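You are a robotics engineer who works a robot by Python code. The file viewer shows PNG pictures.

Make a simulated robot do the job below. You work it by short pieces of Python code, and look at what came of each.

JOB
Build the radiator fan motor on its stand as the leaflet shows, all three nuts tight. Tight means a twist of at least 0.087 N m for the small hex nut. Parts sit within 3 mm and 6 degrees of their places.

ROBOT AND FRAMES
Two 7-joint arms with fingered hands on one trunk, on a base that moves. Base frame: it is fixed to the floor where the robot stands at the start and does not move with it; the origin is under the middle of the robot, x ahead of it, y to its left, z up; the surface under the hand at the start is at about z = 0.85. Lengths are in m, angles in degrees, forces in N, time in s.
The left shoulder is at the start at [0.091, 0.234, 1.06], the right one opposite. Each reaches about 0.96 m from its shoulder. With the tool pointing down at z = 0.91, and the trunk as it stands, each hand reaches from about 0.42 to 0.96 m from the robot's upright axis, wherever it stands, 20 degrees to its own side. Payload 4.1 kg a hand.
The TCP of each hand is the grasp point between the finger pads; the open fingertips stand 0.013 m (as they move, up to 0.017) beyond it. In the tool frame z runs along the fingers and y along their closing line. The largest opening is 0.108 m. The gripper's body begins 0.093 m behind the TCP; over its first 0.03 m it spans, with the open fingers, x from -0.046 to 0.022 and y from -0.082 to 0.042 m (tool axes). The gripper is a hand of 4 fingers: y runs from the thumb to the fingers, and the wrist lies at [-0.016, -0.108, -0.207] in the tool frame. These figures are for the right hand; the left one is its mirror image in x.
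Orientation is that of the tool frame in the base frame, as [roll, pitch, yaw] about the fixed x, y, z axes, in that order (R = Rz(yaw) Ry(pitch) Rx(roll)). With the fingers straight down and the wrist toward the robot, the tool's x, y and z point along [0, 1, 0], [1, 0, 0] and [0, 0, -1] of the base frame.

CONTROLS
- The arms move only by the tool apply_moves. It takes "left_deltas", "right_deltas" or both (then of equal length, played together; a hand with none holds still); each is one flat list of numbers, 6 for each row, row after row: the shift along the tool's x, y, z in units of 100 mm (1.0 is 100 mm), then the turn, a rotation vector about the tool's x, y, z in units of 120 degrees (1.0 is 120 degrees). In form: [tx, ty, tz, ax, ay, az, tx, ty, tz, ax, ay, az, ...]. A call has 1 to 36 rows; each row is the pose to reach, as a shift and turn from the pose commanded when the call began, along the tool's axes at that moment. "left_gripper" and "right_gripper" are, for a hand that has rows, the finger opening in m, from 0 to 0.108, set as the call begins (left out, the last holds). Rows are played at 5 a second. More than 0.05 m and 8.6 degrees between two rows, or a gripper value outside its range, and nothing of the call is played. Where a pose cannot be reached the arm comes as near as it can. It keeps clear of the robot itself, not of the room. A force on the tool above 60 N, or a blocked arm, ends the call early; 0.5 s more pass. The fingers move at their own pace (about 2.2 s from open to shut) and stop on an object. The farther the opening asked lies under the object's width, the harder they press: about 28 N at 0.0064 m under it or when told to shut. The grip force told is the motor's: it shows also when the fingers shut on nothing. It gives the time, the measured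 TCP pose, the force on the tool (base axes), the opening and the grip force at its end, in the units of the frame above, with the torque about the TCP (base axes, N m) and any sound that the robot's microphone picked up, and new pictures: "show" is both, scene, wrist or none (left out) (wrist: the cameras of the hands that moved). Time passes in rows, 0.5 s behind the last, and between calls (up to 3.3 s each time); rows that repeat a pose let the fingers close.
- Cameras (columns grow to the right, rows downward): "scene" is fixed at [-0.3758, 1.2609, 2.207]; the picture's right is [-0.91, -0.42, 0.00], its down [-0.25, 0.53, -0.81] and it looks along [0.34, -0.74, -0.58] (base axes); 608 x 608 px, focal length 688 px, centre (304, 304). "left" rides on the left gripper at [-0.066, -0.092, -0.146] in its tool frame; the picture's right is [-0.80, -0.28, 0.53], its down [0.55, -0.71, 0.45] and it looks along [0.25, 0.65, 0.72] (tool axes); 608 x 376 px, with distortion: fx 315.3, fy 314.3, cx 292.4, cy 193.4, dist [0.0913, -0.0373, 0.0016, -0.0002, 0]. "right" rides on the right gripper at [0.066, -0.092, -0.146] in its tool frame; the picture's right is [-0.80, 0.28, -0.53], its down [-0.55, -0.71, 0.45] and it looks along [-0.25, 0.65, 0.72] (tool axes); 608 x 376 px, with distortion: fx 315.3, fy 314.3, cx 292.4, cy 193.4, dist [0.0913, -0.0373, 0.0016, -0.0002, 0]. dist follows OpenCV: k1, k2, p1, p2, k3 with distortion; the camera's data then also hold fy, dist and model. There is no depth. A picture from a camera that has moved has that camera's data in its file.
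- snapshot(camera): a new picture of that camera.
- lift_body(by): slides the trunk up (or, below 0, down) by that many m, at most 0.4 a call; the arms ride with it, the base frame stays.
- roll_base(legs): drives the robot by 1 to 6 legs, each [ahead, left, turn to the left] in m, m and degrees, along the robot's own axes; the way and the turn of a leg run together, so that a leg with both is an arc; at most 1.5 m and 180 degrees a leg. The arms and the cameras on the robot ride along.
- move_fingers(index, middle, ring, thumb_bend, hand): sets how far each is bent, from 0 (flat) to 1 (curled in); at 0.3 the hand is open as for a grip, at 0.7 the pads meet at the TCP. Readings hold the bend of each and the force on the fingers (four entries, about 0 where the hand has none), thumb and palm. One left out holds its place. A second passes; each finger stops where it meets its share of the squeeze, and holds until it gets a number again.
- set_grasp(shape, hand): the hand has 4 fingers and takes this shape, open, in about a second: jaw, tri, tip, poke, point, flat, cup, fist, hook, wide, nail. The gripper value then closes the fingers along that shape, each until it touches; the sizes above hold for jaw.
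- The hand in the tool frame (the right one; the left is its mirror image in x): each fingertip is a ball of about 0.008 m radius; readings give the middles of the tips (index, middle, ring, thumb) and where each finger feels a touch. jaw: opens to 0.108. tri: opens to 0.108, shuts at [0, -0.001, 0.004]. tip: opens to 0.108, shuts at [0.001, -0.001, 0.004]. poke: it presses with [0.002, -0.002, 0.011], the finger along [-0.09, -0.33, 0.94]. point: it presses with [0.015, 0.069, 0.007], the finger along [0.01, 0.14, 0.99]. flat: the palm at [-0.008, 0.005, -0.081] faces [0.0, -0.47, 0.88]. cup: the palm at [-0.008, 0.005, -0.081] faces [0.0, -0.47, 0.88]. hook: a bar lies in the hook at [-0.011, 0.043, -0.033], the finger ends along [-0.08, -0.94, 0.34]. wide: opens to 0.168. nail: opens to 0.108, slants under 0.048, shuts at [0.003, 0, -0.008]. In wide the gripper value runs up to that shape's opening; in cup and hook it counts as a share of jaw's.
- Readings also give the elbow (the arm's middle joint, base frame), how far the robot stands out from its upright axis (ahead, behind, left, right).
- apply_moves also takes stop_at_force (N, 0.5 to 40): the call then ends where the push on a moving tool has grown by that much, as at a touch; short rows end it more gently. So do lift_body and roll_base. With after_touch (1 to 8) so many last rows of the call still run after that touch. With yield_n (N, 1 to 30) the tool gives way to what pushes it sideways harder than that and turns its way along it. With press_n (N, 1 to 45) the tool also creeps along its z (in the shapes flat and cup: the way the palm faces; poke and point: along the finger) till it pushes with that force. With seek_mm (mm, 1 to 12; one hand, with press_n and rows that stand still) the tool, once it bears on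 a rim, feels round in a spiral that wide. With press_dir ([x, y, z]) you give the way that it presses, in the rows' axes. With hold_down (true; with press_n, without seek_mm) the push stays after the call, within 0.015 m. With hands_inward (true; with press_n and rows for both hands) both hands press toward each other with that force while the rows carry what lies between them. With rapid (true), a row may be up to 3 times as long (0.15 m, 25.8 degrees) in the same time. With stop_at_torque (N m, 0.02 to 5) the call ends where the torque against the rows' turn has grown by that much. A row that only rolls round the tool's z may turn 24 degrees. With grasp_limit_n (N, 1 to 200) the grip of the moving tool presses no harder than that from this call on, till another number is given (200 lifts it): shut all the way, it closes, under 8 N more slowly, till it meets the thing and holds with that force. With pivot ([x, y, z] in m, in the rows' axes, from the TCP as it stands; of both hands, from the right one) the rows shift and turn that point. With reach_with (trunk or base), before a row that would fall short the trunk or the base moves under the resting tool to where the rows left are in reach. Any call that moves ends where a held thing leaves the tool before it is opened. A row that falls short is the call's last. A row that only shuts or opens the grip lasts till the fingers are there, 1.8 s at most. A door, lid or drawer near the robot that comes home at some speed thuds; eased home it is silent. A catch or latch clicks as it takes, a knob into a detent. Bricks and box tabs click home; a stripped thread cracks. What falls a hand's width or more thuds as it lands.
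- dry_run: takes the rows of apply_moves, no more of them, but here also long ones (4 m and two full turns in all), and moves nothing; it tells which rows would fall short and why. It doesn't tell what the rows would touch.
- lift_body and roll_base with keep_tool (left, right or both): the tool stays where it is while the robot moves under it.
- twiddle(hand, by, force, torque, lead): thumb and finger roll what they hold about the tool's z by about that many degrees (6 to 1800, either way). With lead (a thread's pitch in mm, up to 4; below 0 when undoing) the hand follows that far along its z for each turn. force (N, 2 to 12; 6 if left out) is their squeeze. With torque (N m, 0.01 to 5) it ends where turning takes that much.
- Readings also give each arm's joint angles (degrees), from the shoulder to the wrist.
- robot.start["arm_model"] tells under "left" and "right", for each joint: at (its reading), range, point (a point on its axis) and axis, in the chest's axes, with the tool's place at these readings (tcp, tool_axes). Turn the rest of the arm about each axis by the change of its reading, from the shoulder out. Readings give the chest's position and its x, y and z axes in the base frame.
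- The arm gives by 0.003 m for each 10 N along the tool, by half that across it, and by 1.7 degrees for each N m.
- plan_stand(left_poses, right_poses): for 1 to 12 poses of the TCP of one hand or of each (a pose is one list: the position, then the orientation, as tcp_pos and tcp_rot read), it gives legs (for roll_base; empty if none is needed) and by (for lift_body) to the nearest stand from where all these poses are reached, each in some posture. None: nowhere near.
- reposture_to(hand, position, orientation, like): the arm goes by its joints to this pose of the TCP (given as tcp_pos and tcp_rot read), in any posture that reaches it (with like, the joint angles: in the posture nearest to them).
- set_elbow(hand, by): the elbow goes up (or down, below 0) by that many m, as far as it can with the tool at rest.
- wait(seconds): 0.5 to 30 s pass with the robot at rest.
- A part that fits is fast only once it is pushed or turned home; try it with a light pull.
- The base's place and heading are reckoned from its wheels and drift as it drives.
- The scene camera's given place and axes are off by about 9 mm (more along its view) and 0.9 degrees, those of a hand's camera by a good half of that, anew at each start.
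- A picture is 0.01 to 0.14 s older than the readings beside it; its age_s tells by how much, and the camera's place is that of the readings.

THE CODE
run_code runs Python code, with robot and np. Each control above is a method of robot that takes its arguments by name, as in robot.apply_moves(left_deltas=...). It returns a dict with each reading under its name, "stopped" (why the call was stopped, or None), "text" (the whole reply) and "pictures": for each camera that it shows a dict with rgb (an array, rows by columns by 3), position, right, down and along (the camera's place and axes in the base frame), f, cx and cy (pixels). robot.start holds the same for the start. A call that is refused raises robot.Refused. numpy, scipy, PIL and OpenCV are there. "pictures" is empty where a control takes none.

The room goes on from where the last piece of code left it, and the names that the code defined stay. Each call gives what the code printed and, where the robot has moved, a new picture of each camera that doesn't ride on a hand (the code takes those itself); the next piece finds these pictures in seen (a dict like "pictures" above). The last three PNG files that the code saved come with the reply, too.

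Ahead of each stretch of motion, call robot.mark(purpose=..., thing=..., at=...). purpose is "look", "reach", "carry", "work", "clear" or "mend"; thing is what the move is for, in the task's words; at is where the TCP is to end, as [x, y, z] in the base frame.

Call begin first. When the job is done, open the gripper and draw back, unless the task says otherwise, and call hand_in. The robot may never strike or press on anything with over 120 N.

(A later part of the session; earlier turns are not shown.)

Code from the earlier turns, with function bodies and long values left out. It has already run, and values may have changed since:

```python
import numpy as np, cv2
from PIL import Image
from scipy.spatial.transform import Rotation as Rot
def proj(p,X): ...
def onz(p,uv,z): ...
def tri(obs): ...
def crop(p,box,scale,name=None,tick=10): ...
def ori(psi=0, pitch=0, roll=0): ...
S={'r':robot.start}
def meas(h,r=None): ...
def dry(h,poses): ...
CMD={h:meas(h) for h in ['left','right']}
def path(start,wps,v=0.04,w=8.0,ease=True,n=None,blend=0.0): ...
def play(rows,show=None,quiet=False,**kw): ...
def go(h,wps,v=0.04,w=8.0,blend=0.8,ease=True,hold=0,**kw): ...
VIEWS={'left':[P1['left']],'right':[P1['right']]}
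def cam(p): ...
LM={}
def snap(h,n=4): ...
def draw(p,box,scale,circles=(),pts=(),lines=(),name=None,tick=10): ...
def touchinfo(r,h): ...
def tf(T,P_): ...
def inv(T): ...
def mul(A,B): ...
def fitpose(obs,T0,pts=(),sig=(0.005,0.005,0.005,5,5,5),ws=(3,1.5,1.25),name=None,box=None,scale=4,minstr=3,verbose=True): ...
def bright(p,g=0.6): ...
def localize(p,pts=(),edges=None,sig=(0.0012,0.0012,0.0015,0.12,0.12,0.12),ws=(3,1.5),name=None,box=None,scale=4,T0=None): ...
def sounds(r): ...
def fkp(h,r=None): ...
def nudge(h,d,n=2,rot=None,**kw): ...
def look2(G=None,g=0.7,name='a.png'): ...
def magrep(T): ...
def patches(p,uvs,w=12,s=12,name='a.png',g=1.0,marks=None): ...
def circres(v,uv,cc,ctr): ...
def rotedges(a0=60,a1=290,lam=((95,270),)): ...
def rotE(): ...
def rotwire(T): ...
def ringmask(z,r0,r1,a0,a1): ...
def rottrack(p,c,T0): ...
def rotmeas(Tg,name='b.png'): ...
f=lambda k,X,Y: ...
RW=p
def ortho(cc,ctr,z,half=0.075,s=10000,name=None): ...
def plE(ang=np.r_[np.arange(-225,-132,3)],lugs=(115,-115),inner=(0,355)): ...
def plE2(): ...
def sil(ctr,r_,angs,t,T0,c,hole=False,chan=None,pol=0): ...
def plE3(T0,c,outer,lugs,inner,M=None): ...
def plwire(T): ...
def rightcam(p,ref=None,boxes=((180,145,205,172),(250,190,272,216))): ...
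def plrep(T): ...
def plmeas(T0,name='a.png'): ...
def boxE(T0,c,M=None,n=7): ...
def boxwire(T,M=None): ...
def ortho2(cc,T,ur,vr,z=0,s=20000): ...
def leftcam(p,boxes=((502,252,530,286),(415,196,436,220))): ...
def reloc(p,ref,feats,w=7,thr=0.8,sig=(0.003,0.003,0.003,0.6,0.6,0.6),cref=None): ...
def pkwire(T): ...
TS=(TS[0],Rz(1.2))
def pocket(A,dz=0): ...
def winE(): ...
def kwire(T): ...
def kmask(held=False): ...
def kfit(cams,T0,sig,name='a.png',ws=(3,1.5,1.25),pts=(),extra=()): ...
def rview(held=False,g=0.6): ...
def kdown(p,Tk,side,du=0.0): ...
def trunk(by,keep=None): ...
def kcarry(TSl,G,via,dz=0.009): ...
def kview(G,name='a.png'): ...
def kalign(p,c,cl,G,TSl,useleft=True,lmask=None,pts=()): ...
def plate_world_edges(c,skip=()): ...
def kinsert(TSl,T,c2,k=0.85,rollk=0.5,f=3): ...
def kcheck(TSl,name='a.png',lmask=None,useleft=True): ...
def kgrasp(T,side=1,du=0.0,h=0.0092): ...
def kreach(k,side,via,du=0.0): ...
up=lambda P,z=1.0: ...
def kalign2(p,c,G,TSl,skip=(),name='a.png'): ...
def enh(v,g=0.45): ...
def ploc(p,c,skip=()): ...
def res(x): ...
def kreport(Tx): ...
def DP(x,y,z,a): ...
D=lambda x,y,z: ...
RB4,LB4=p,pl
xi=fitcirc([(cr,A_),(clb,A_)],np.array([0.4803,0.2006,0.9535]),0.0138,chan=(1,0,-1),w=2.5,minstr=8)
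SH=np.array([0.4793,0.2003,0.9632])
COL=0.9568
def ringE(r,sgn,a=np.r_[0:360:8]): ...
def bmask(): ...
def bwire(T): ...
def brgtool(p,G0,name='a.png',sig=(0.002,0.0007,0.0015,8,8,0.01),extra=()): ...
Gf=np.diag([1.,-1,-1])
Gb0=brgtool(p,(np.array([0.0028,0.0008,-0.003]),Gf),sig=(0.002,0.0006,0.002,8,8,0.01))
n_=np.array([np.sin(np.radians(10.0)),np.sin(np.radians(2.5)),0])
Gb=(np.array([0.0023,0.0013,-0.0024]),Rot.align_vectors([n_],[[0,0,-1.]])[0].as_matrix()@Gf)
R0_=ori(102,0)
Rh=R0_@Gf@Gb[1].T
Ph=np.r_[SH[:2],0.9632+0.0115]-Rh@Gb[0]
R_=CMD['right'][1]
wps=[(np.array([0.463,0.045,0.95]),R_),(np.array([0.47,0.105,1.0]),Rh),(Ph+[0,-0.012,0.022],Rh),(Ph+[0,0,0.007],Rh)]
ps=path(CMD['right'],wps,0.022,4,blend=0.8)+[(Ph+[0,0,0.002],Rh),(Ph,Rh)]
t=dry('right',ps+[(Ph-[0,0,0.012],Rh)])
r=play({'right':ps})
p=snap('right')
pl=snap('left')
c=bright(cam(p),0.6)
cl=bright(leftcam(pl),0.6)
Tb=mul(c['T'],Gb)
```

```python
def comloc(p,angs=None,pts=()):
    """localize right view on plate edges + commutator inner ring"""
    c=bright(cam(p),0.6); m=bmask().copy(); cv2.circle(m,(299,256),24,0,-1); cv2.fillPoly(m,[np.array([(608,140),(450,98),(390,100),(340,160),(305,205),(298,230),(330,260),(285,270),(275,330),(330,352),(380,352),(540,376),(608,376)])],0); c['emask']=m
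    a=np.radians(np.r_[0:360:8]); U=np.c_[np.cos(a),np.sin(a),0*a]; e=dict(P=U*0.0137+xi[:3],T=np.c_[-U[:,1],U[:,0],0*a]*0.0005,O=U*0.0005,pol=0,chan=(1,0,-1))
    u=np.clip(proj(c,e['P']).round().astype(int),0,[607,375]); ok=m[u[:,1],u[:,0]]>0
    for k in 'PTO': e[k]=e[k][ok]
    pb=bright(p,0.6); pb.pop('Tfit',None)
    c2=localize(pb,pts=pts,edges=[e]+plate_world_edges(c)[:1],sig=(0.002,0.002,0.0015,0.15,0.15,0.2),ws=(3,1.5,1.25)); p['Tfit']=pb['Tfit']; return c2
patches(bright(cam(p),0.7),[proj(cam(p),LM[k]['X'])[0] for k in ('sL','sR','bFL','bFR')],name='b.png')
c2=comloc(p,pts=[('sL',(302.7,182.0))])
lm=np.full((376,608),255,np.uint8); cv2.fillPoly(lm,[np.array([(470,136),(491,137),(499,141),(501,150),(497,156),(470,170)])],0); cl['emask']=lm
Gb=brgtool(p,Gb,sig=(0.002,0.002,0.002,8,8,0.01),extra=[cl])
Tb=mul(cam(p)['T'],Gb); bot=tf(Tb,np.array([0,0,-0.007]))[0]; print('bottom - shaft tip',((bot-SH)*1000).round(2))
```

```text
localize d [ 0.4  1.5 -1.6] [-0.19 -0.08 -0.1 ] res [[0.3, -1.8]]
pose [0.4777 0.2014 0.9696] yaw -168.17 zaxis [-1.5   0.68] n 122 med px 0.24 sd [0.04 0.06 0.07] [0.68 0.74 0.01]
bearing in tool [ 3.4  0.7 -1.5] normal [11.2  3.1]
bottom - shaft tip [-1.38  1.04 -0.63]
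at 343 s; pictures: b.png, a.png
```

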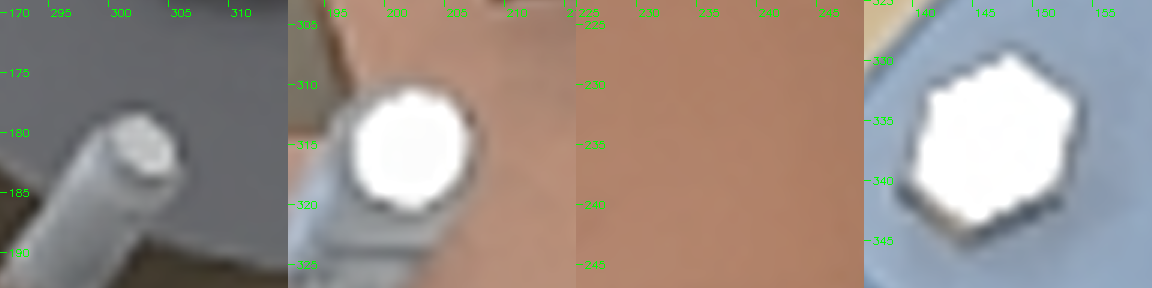

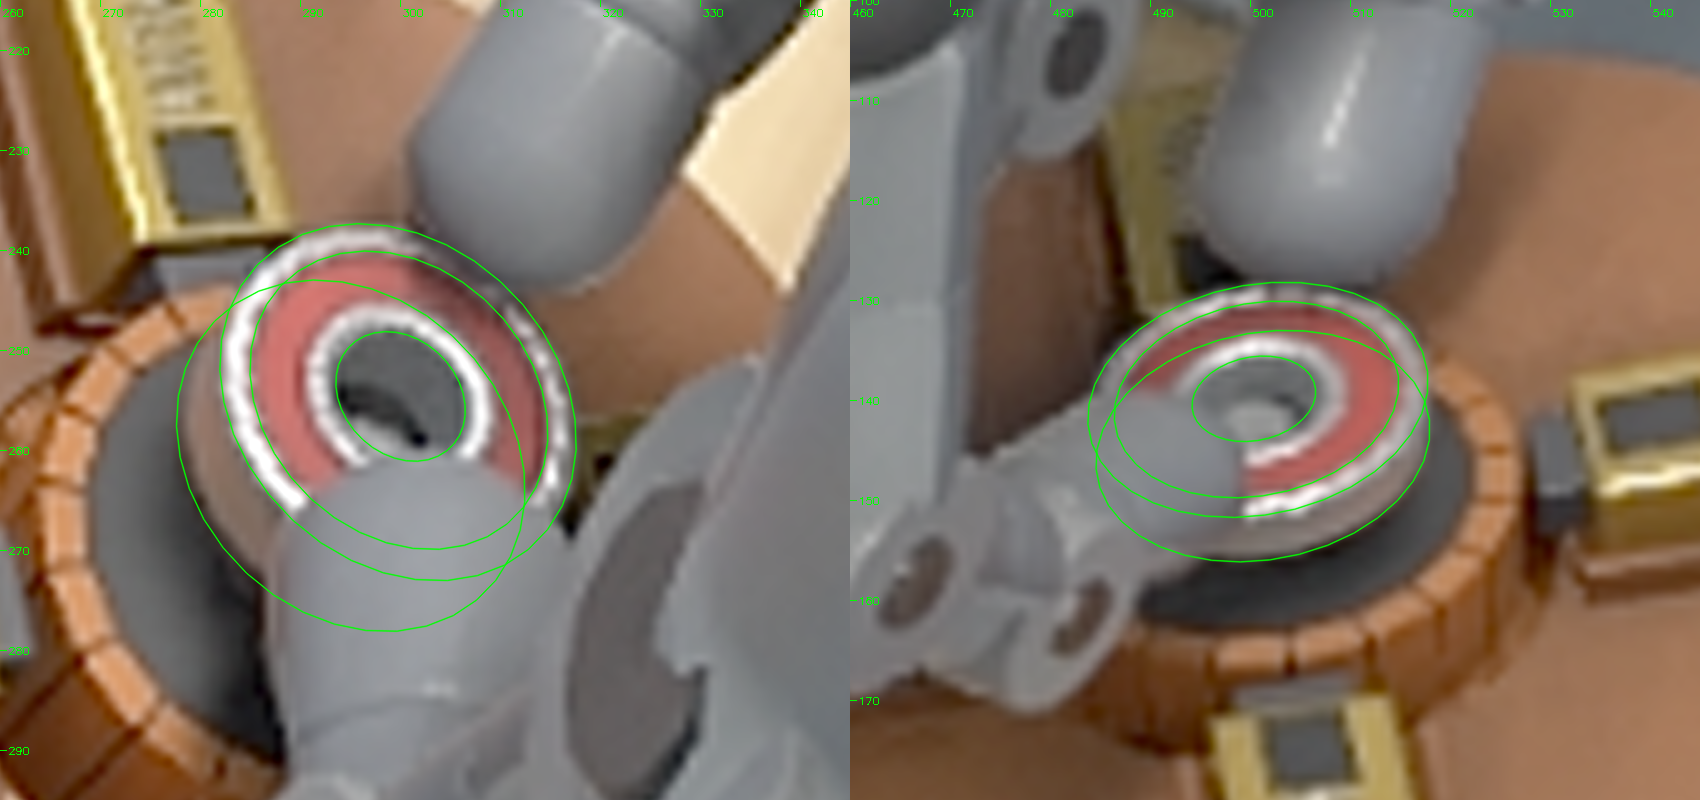

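```python
p.pop('Tfit',None)
c2=comloc(p,pts=[('sL',(302.9,181.0)),('sR',(202.3,315.3)),('bFR',(147.3,336.5))])
Gb=brgtool(p,Gb,sig=(0.002,0.002,0.002,8,8,0.01),extra=[cl])
Tb=mul(cam(p)['T'],Gb); bot=tf(Tb,np.array([0,0,-0.007]))[0]; print('bottom - shaft tip',((bot-SH)*1000).round(2))
Image.fromarray(np.hstack([draw(q,b,12,tick=5,circles=[xi,tuple(SH)+(0.0033,)],lines=bwire(Tb)[2:3]) for q,b in ((c2,(255,230,325,300)),(cl,(468,115,538,185)))])).save('b.png')
```

```text
localize d [ 0.4  1.3 -1.3] [-0.25 -0.12  0.18] res [[0.4, -0.6], [-1.1, 0.7], [-0.6, 0.3]]
pose [0.4778 0.2014 0.9696] yaw -167.89 zaxis [-1.76  0.68] n 122 med px 0.24 sd [0.04 0.06 0.07] [0.69 0.76 0.01]
bearing in tool [ 3.3  0.9 -1.3] normal [11.4  3.1]
bottom - shaft tip [-1.33  1.05 -0.6 ]
at 343 s; pictures: a.png, b.png
```

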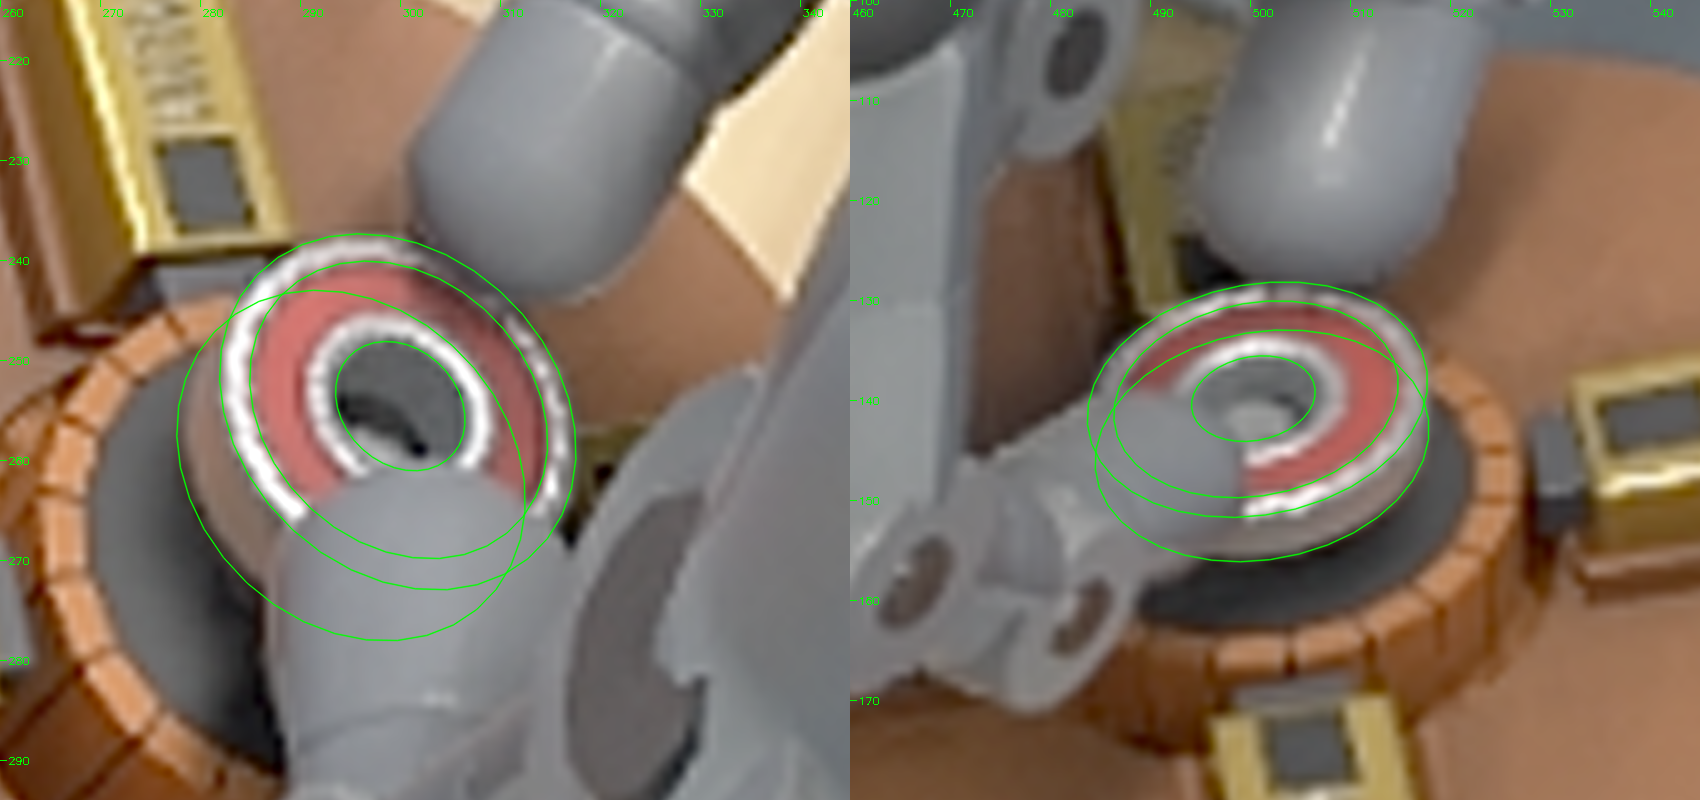

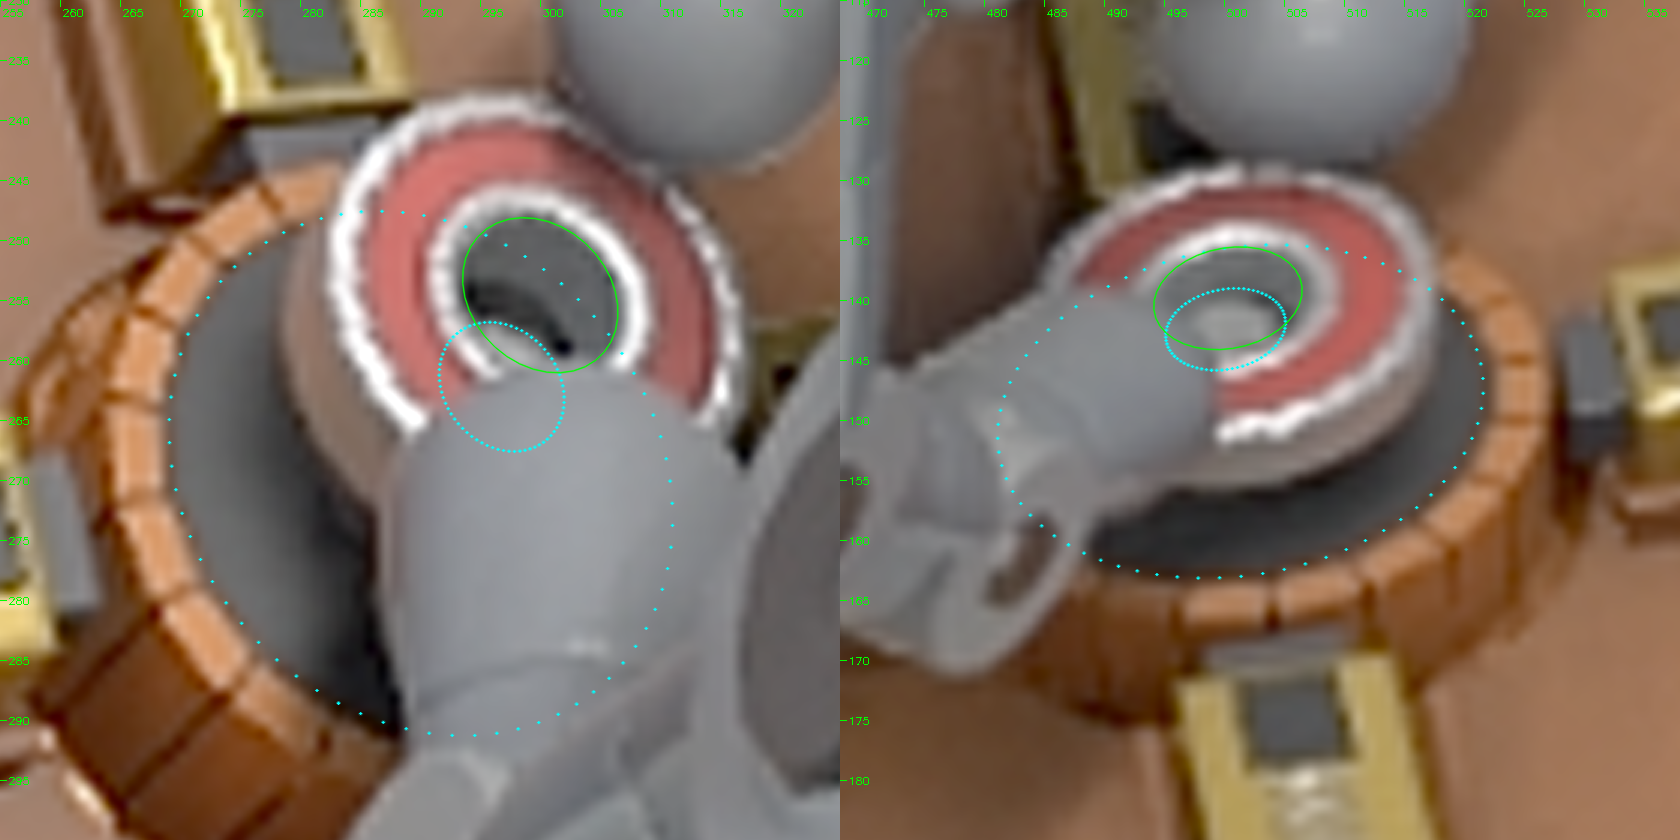

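```python
r=nudge('right',[0.0008,-0.0006,-0.0008],n=1); touchinfo(r,'right')
def bcheck(Gb):
    p=snap('right'); pl=snap('left'); cl=bright(leftcam(pl),0.6); cl['emask']=lm
    comloc(p); Gb=brgtool(p,Gb,sig=(0.002,0.002,0.002,8,8,0.01),extra=[cl])
    Tb=mul(cam(p)['T'],Gb); bot=tf(Tb,np.array([0,0,-0.007]))[0]; print('bottom - shaft tip',((bot-SH)*1000).round(2),'above collar',round((bot[2]-COL)*1000,1)); return Gb,bot
Gb,bot=bcheck(Gb)
```

```text
nudge [ 0.8 -0.6 -0.8] fk moved [ 1.3 -0.4  0.1] F [0.2, 0.1, 0.0] None None
 tips [[0.0019, 0.0146, -0.0077], [-0.0091, -0.0035, -0.0571], [-0.0269, -0.0063, -0.0664], [0.0009, -0.0154, -0.0089]] ff [2.3, 0.0, 0.0, 0.0, 2.3, 0.0] bend [0.71, 0.97, 0.99, 0.29]
left shift [0.21 0.25] [0.97, 0.93]
localize d [-0.   1.8 -1.1] [-0.17 -0.07 -0.  ] res []
pose [0.4785 0.2011 0.9696] yaw -168.04 zaxis [-1.64  0.84] n 122 med px 0.25 sd [0.05 0.06 0.07] [0.68 0.74 0.01]
bearing in tool [ 3.5  0.6 -1.7] normal [11.2  3.3]
bottom - shaft tip [-0.57  0.69 -0.63] above collar 5.8
at 344 s; pictures: scene, a.png
```

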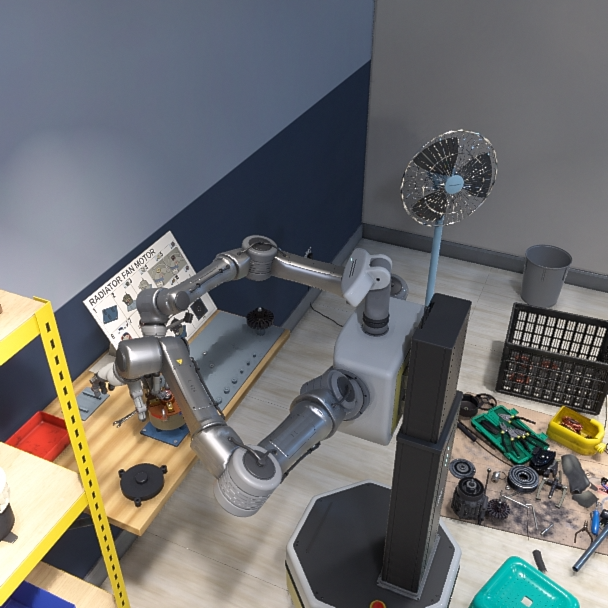

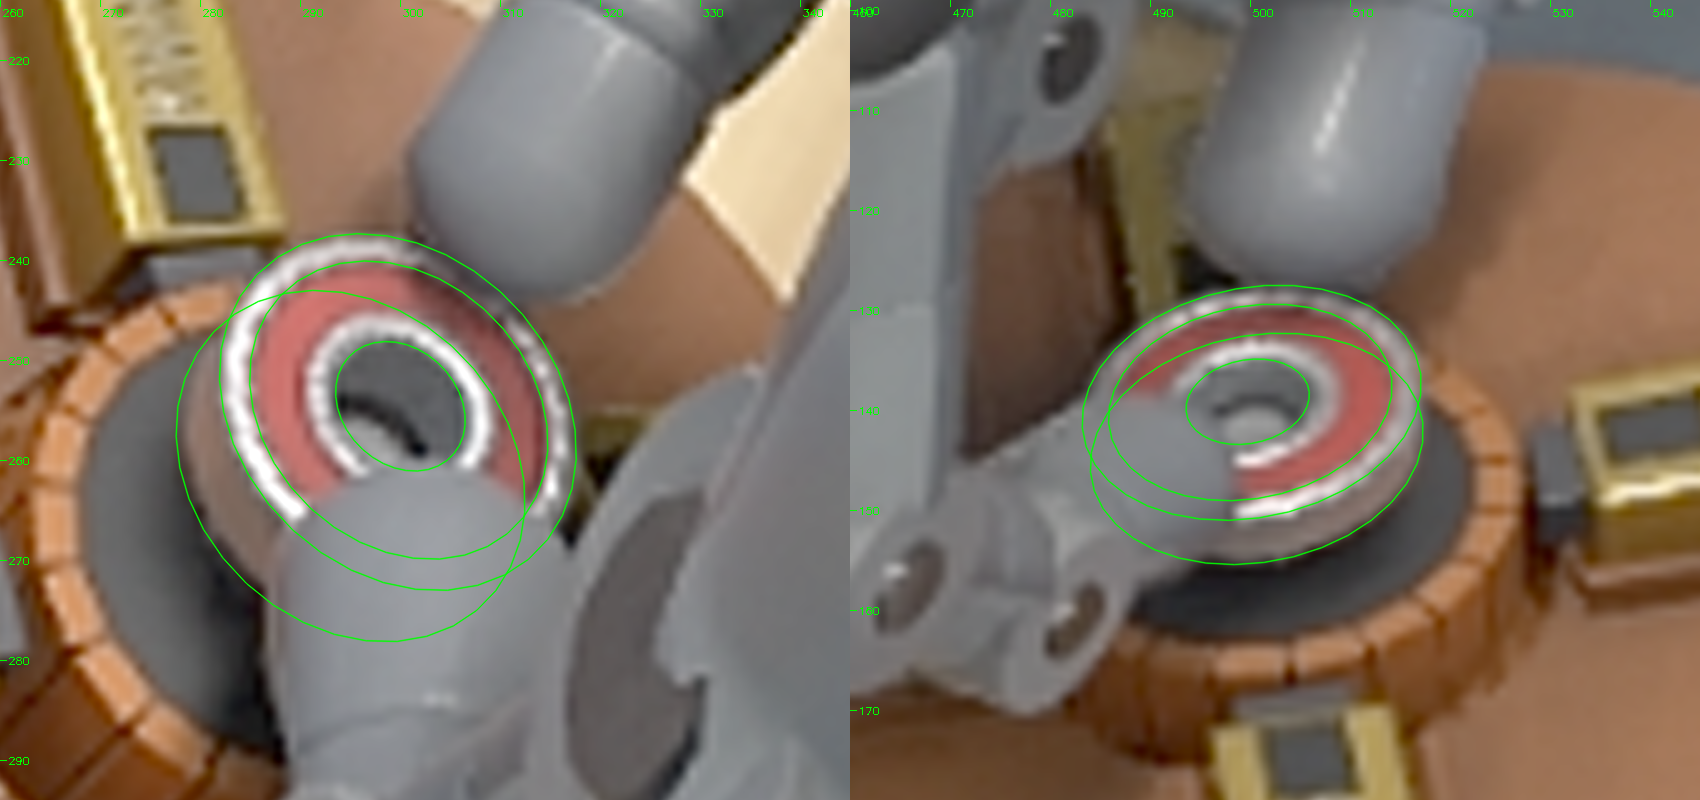

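```python
p0,R_=CMD['right']; f0=fkp('right')
r=play({'right':[(p0+[0.0004,-0.0005,-z],R_) for z in (0.0007,0.002,0.004,0.006,0.0075)]},stop_at_force=3); touchinfo(r,'right'); sounds(r); print(((fkp('right')-f0)*1000).round(1))
Gb,bot=bcheck(Gb)
```

```text
t=344.8 stopped=None
 right p=[0.4804, 0.2, 0.9606] rpy=[177.6, -10.0, -167.9] psi=101.7 F=[0.3, 0.4, 0.2] T=[-0.02, -0.02, -0.02] open=0.0139 gf=3.2 elbow=[0.4163, -0.2247, 1.155] q=[103.3, 13.5, -69.9, 74.3, 123.5, -60.7, -21.4]
  right_touch: [[0.0027, 0.0118, -0.0004], None, None, [0.0009, -0.0103, -0.0018]]
  right joints allow a turn about the tool's z of: [70.0, -40.0]
  meas-cmd right [-2.1  1.6 -3. ] [-0.13 -0.03 -0.1 ]
 tips [[0.0019, 0.0141, -0.0082], [-0.0091, -0.0035, -0.0571], [-0.0269, -0.0057, -0.0663], [0.0009, -0.0154, -0.0089]] ff [2.9, 0.0, 0.1, 0.1, 2.5, 0.1] bend [0.71, 0.97, 0.99, 0.29]
[-0.2 -0.6 -7.3]
left shift [0.1  0.28] [0.97, 0.93]
localize d [ 0.7  1.3 -0.9] [-0.17 -0.02 -0.  ] res []
pose [0.479  0.2006 0.963 ] yaw -168.04 zaxis [-0.26  1.27] n 114 med px 0.26 sd [0.05 0.06 0.08] [0.68 0.78 0.01]
bearing in tool [ 3.6  0.4 -2. ] normal [9.9 3.5]
bottom - shaft tip [-0.22  0.11 -7.25] above collar -0.8
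at 345 s; pictures: scene, a.png
```

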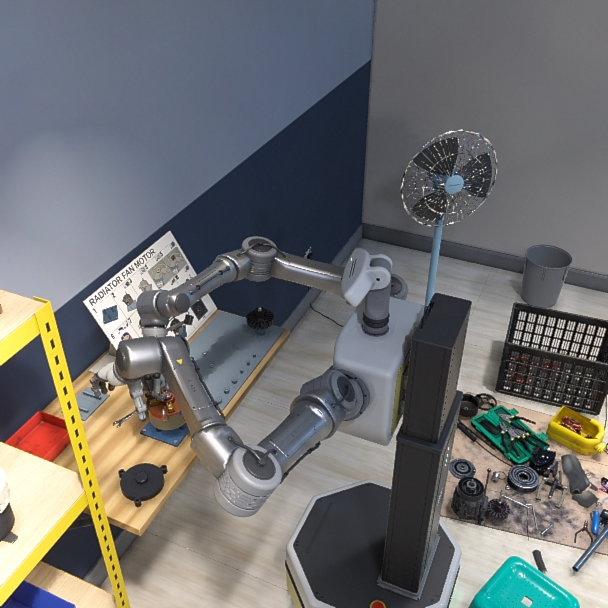

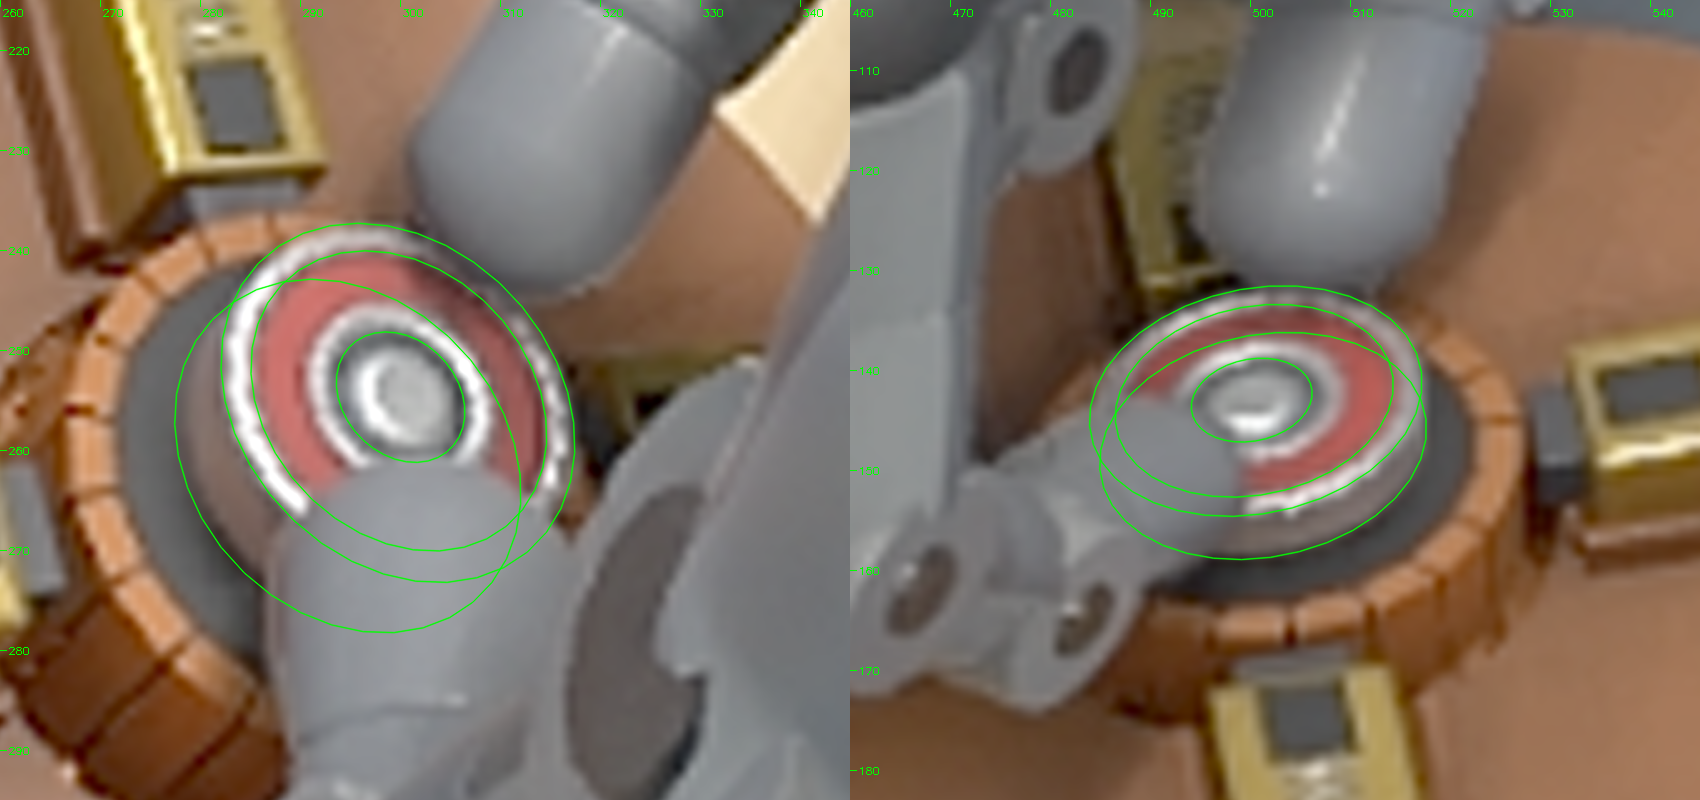

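```python
robot.mark(purpose='work',thing='second bearing',at=(meas('right')[0]-[0,0,0.001]).tolist())
p0,R_=CMD['right']
r=play({'right':[(p0-[0,0,z],R_) for z in (0.001,0.002,0.003,0.004)]},stop_at_force=4); touchinfo(r,'right'); sounds(r)
Gb,bot=bcheck(Gb)
```

```text
CMD reset to measured
t=346.2 stopped=stopped in row 4 (right hand): the force on the tool changed by as much as was asked; the commanded pose now lies on the row's line, as far along as the tool got
 right p=[0.4818, 0.2004, 0.9611] rpy=[177.6, -10.0, -167.9] psi=101.7 F=[0.4, -0.2, 1.7] T=[-0.02, -0.02, 0.04] open=0.0136 gf=5.8 elbow=[0.4167, -0.2225, 1.1518] q=[103.2, 13.4, -69.8, 74.0, 123.4, -60.9, -21.6]
  right_touch: [[0.0027, 0.012, -0.0012], None, None, [0.0007, -0.0096, 0.0001]]
  right joints allow a turn about the tool's z of: [70.0, -40.0]
  stopped in row 4 (right hand): the force on the tool changed by as much as was asked; the commanded pose now lies on the row's line, as far along as the tool got
  meas-cmd right [0. 0. 0.] [0. 0. 0.]
 tips [[0.0019, 0.0141, -0.0082], [-0.0093, -0.0022, -0.0632], [-0.0266, -0.005, -0.0695], [0.0009, -0.0154, -0.0089]] ff [6.3, 0.0, 0.1, 0.0, 5.8, 0.0] bend [0.71, 1.0, 1.0, 0.28]
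left shift [0.11 0.25] [0.97, 0.94]
localize d [ 0.3  1.4 -1.3] [-0.2  -0.09 -0.  ] res []
pose [0.4793 0.2004 0.963 ] yaw -168.04 zaxis [0.93 1.15] n 116 med px 0.23 sd [0.04 0.06 0.07] [0.67 0.74 0.01]
bearing in tool [ 4.1  0.5 -2.3] normal [8.7 3. ]
bottom - shaft tip [-0.08 -0.01 -7.23] above collar -0.8
at 346 s; pictures: scene, a.png
```

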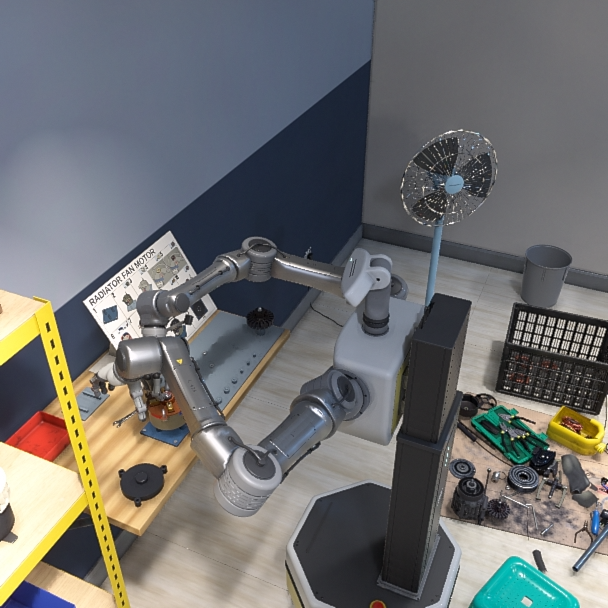

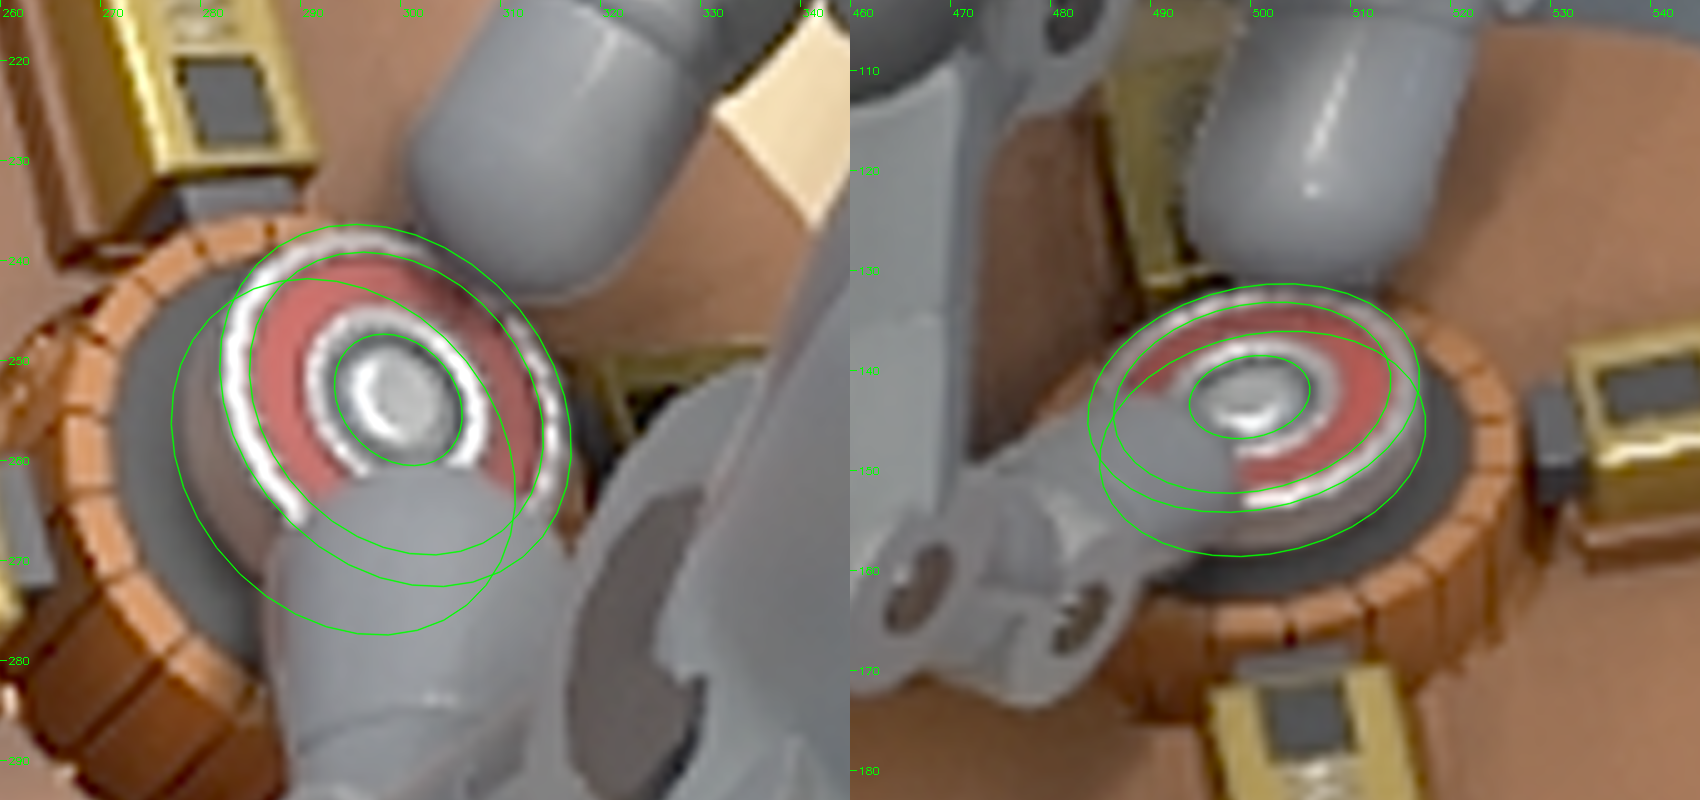

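```python
print(RW['reading']['right_tcp_pos'],RW['reading']['right_tcp_rot'],RW['reading']['right_joint angles'],RW['reading']['chest position'],S['r']['chest position'])
print(S['r']['left_tcp_pos'],S['r']['left_tcp_rot'],S['r']['left_joint angles'],S['r']['left_fingertips'],S['r']['left_opening'])
Image.fromarray(np.vstack([crop(bright(RW,0.7),(0,0,608,376),2,tick=20),crop(bright(VIEWS['left'][-1],0.7),(0,0,608,376),2,tick=20)])).save('a.png')
Image.fromarray(crop(bright(RB4,0.45),(155,50,275,150),10)).save('b.png')
```

```text
[0.524, 0.0003, 1.0271] [-179.9, -0.1, 179.7] [119.0, 45.6, -90.2, 100.1, 135.2, -46.8, -21.8] [-0.0357, -0.0707, 1.041] [-0.0374, -0.0688, 1.0488]
[0.4645, 0.3655, 1.0868] [-180.0, 0.0, 73.6] [139.4, 111.2, -113.8, 123.3, 103.4, -68.4, 21.7] [[-0.0074, 0.0674, 0.002], [0.0103, 0.0691, -0.0004], [0.0283, 0.0702, -0.0042], [0.0085, -0.0678, -0.0022]] 0.1172
at 346 s; pictures: a.png, b.png
```

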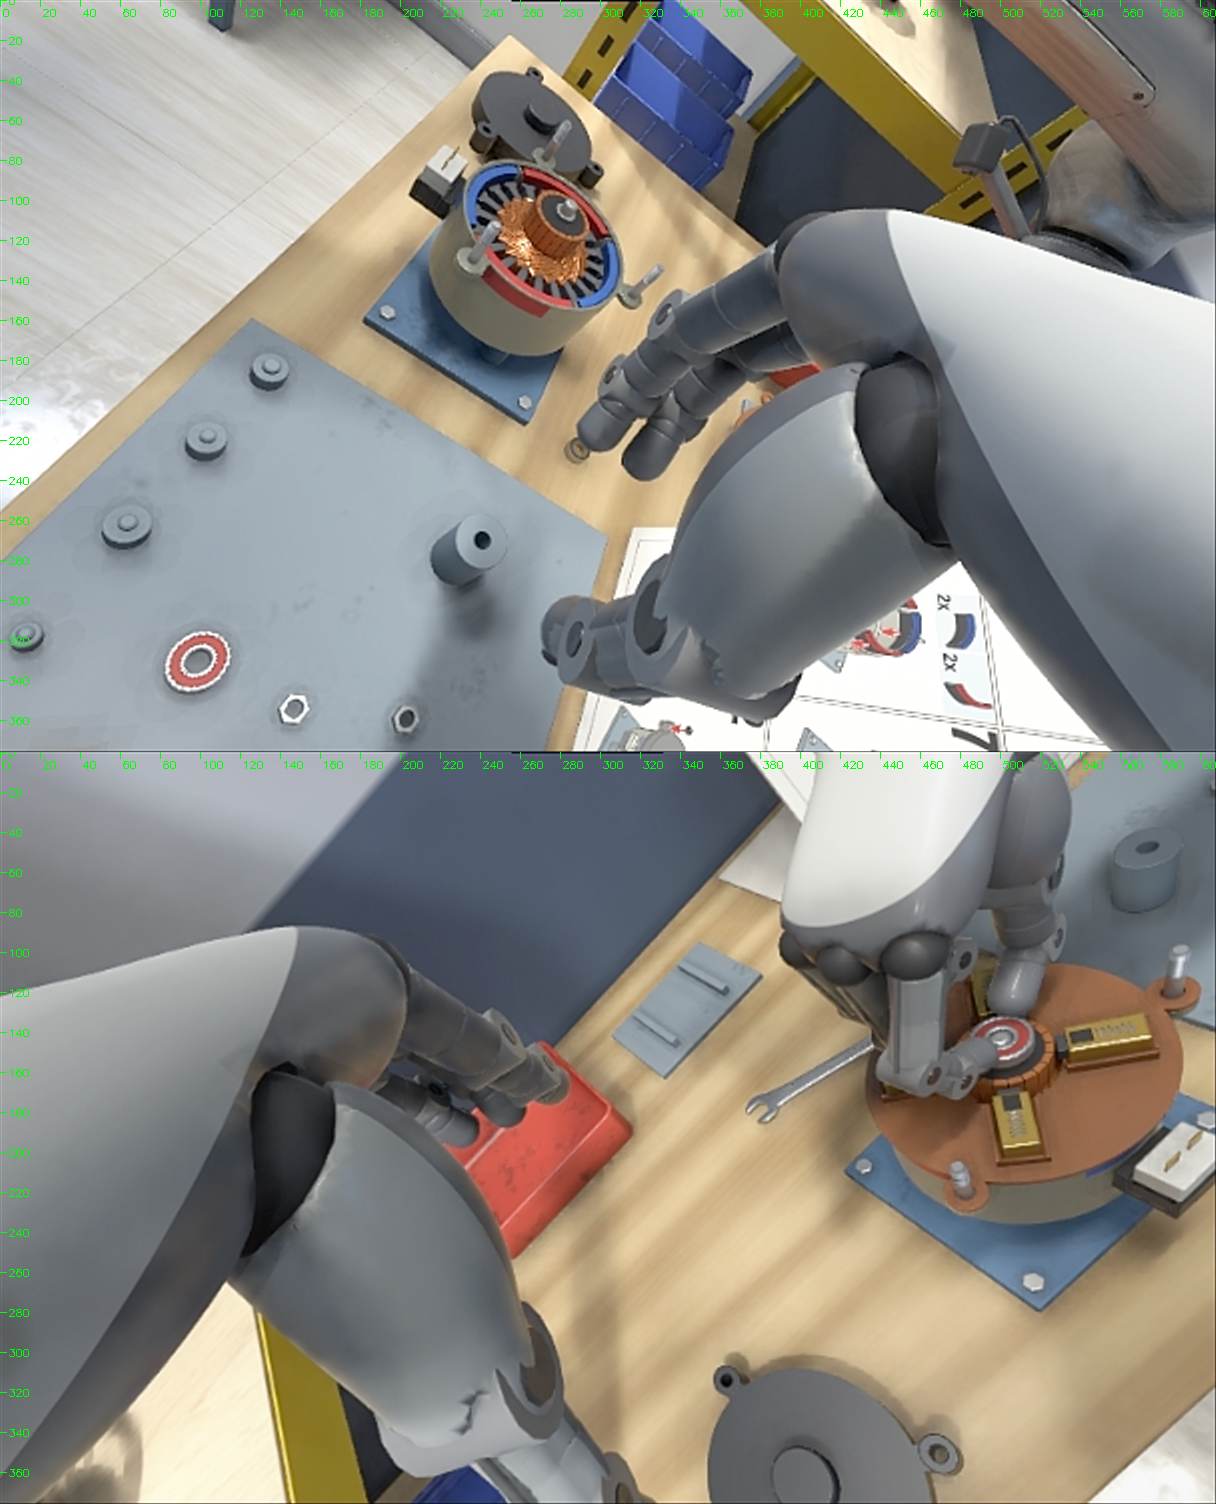

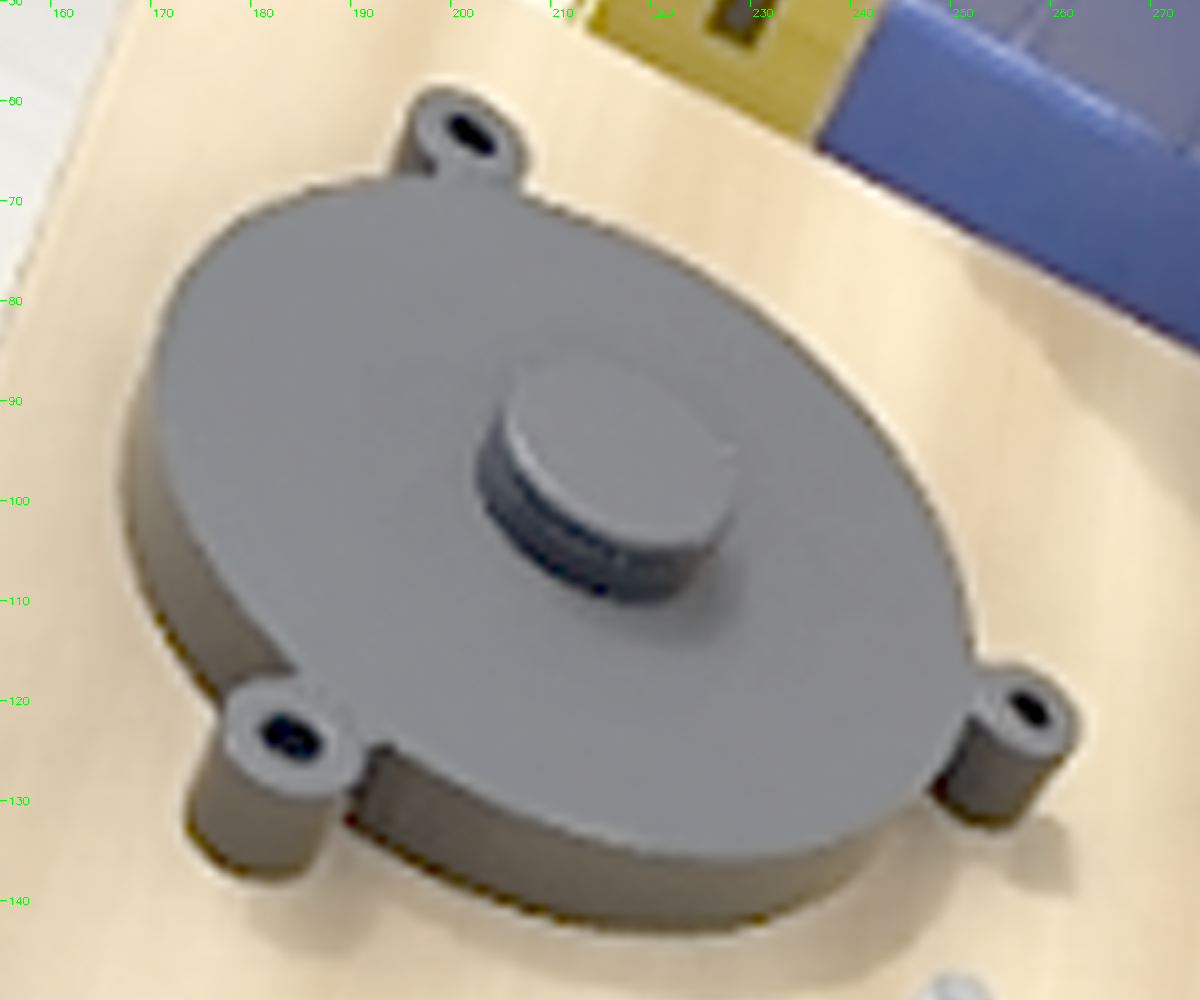

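```python
cL=bright(leftcam(LB4),0.5); cR=bright(cam(RB4),0.5)
Image.fromarray(crop(cL,(345,295,495,376),10)).save('a.png')
for nm,a,b in (('L0',(257.8,121.0),(363.5,314)),('L2',(184.1,123.8),(469.5,351)),('boss',(217,95),(403,362))):
    X,rs=tri([(cR,np.array(a)),(cL,np.array(b))]); print(nm,X.round(4),rs)
for nm in ('R20','R35'):
    v=globals()[nm]; print(nm,cam(v)['position'].round(3),proj(cam(v),np.array([0.433,0.395,0.87])))
for h in ('left','right'):
  for i,v in enumerate(VIEWS[h]):
    cc=cam(v); X=np.array([0.433,0.395,0.87]); d=X-cc['position']; u=proj(cc,X)[0]
    if np.linalg.norm(d)<0.36 and d@cc['along']>0.6*np.linalg.norm(d) and 30<u[0]<580 and 20<u[1]<350: print(h,i,cc['position'].round(3),u.round(0),round(np.linalg.norm(d),3))
```

```text
left shift [0.15 0.27] [0.97, 0.98]
L0 [0.4947 0.3968 0.8681] [array([-0.2, -0. ]), array([-0.2, -0.2])]
L2 [0.4077 0.3433 0.8676] [array([-0.3, -0.1]), array([-0.4, -0.3])]
boss [0.4334 0.394  0.882 ] [array([0., 0.]), array([0., 0.])]
R20 [0.428 0.098 1.089] [[304.56122233 126.86843632]]
R35 [0.4   0.152 1.111] [[238.57724897 152.88058932]]
left 56 [0.427 0.115 1.091] [102. 295.] 0.357
right 20 [0.429 0.098 1.053] [321. 106.] 0.349
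right 21 [0.426 0.097 1.056] [323. 108.] 0.351
right 22 [0.427 0.098 1.054] [323. 107.] 0.349
right 29 [0.428 0.097 1.068] [312. 116.] 0.357
right 30 [0.426 0.098 1.054] [323. 107.] 0.35
right 31 [0.426 0.098 1.054] [324. 106.] 0.35
right 34 [0.4   0.152 1.111] [239. 153.] 0.344
right 35 [0.404 0.15  1.084] [249. 141.] 0.327
right 36 [0.404 0.15  1.084] [249. 141.] 0.326
right 37 [0.404 0.15  1.084] [249. 141.] 0.326
right 50 [0.511 0.123 1.089] [420. 325.] 0.358
right 51 [0.511 0.123 1.088] [420. 325.] 0.357
right 78 [0.385 0.154 1.099] [74. 60.] 0.336
right 79 [0.381 0.147 1.091] [77. 71.] 0.336
right 80 [0.381 0.147 1.091] [77. 70.] 0.336
right 103 [0.337 0.2   1.102] [154. 116.] 0.318
right 104 [0.338 0.198 1.094] [155. 110.] 0.314
right 105 [0.322 0.212 1.082] [144.  83.] 0.301
right 106 [0.322 0.214 1.081] [143.  83.] 0.299
right 107 [0.321 0.214 1.082] [144.  84.] 0.301
at 346 s; pictures: a.png
```

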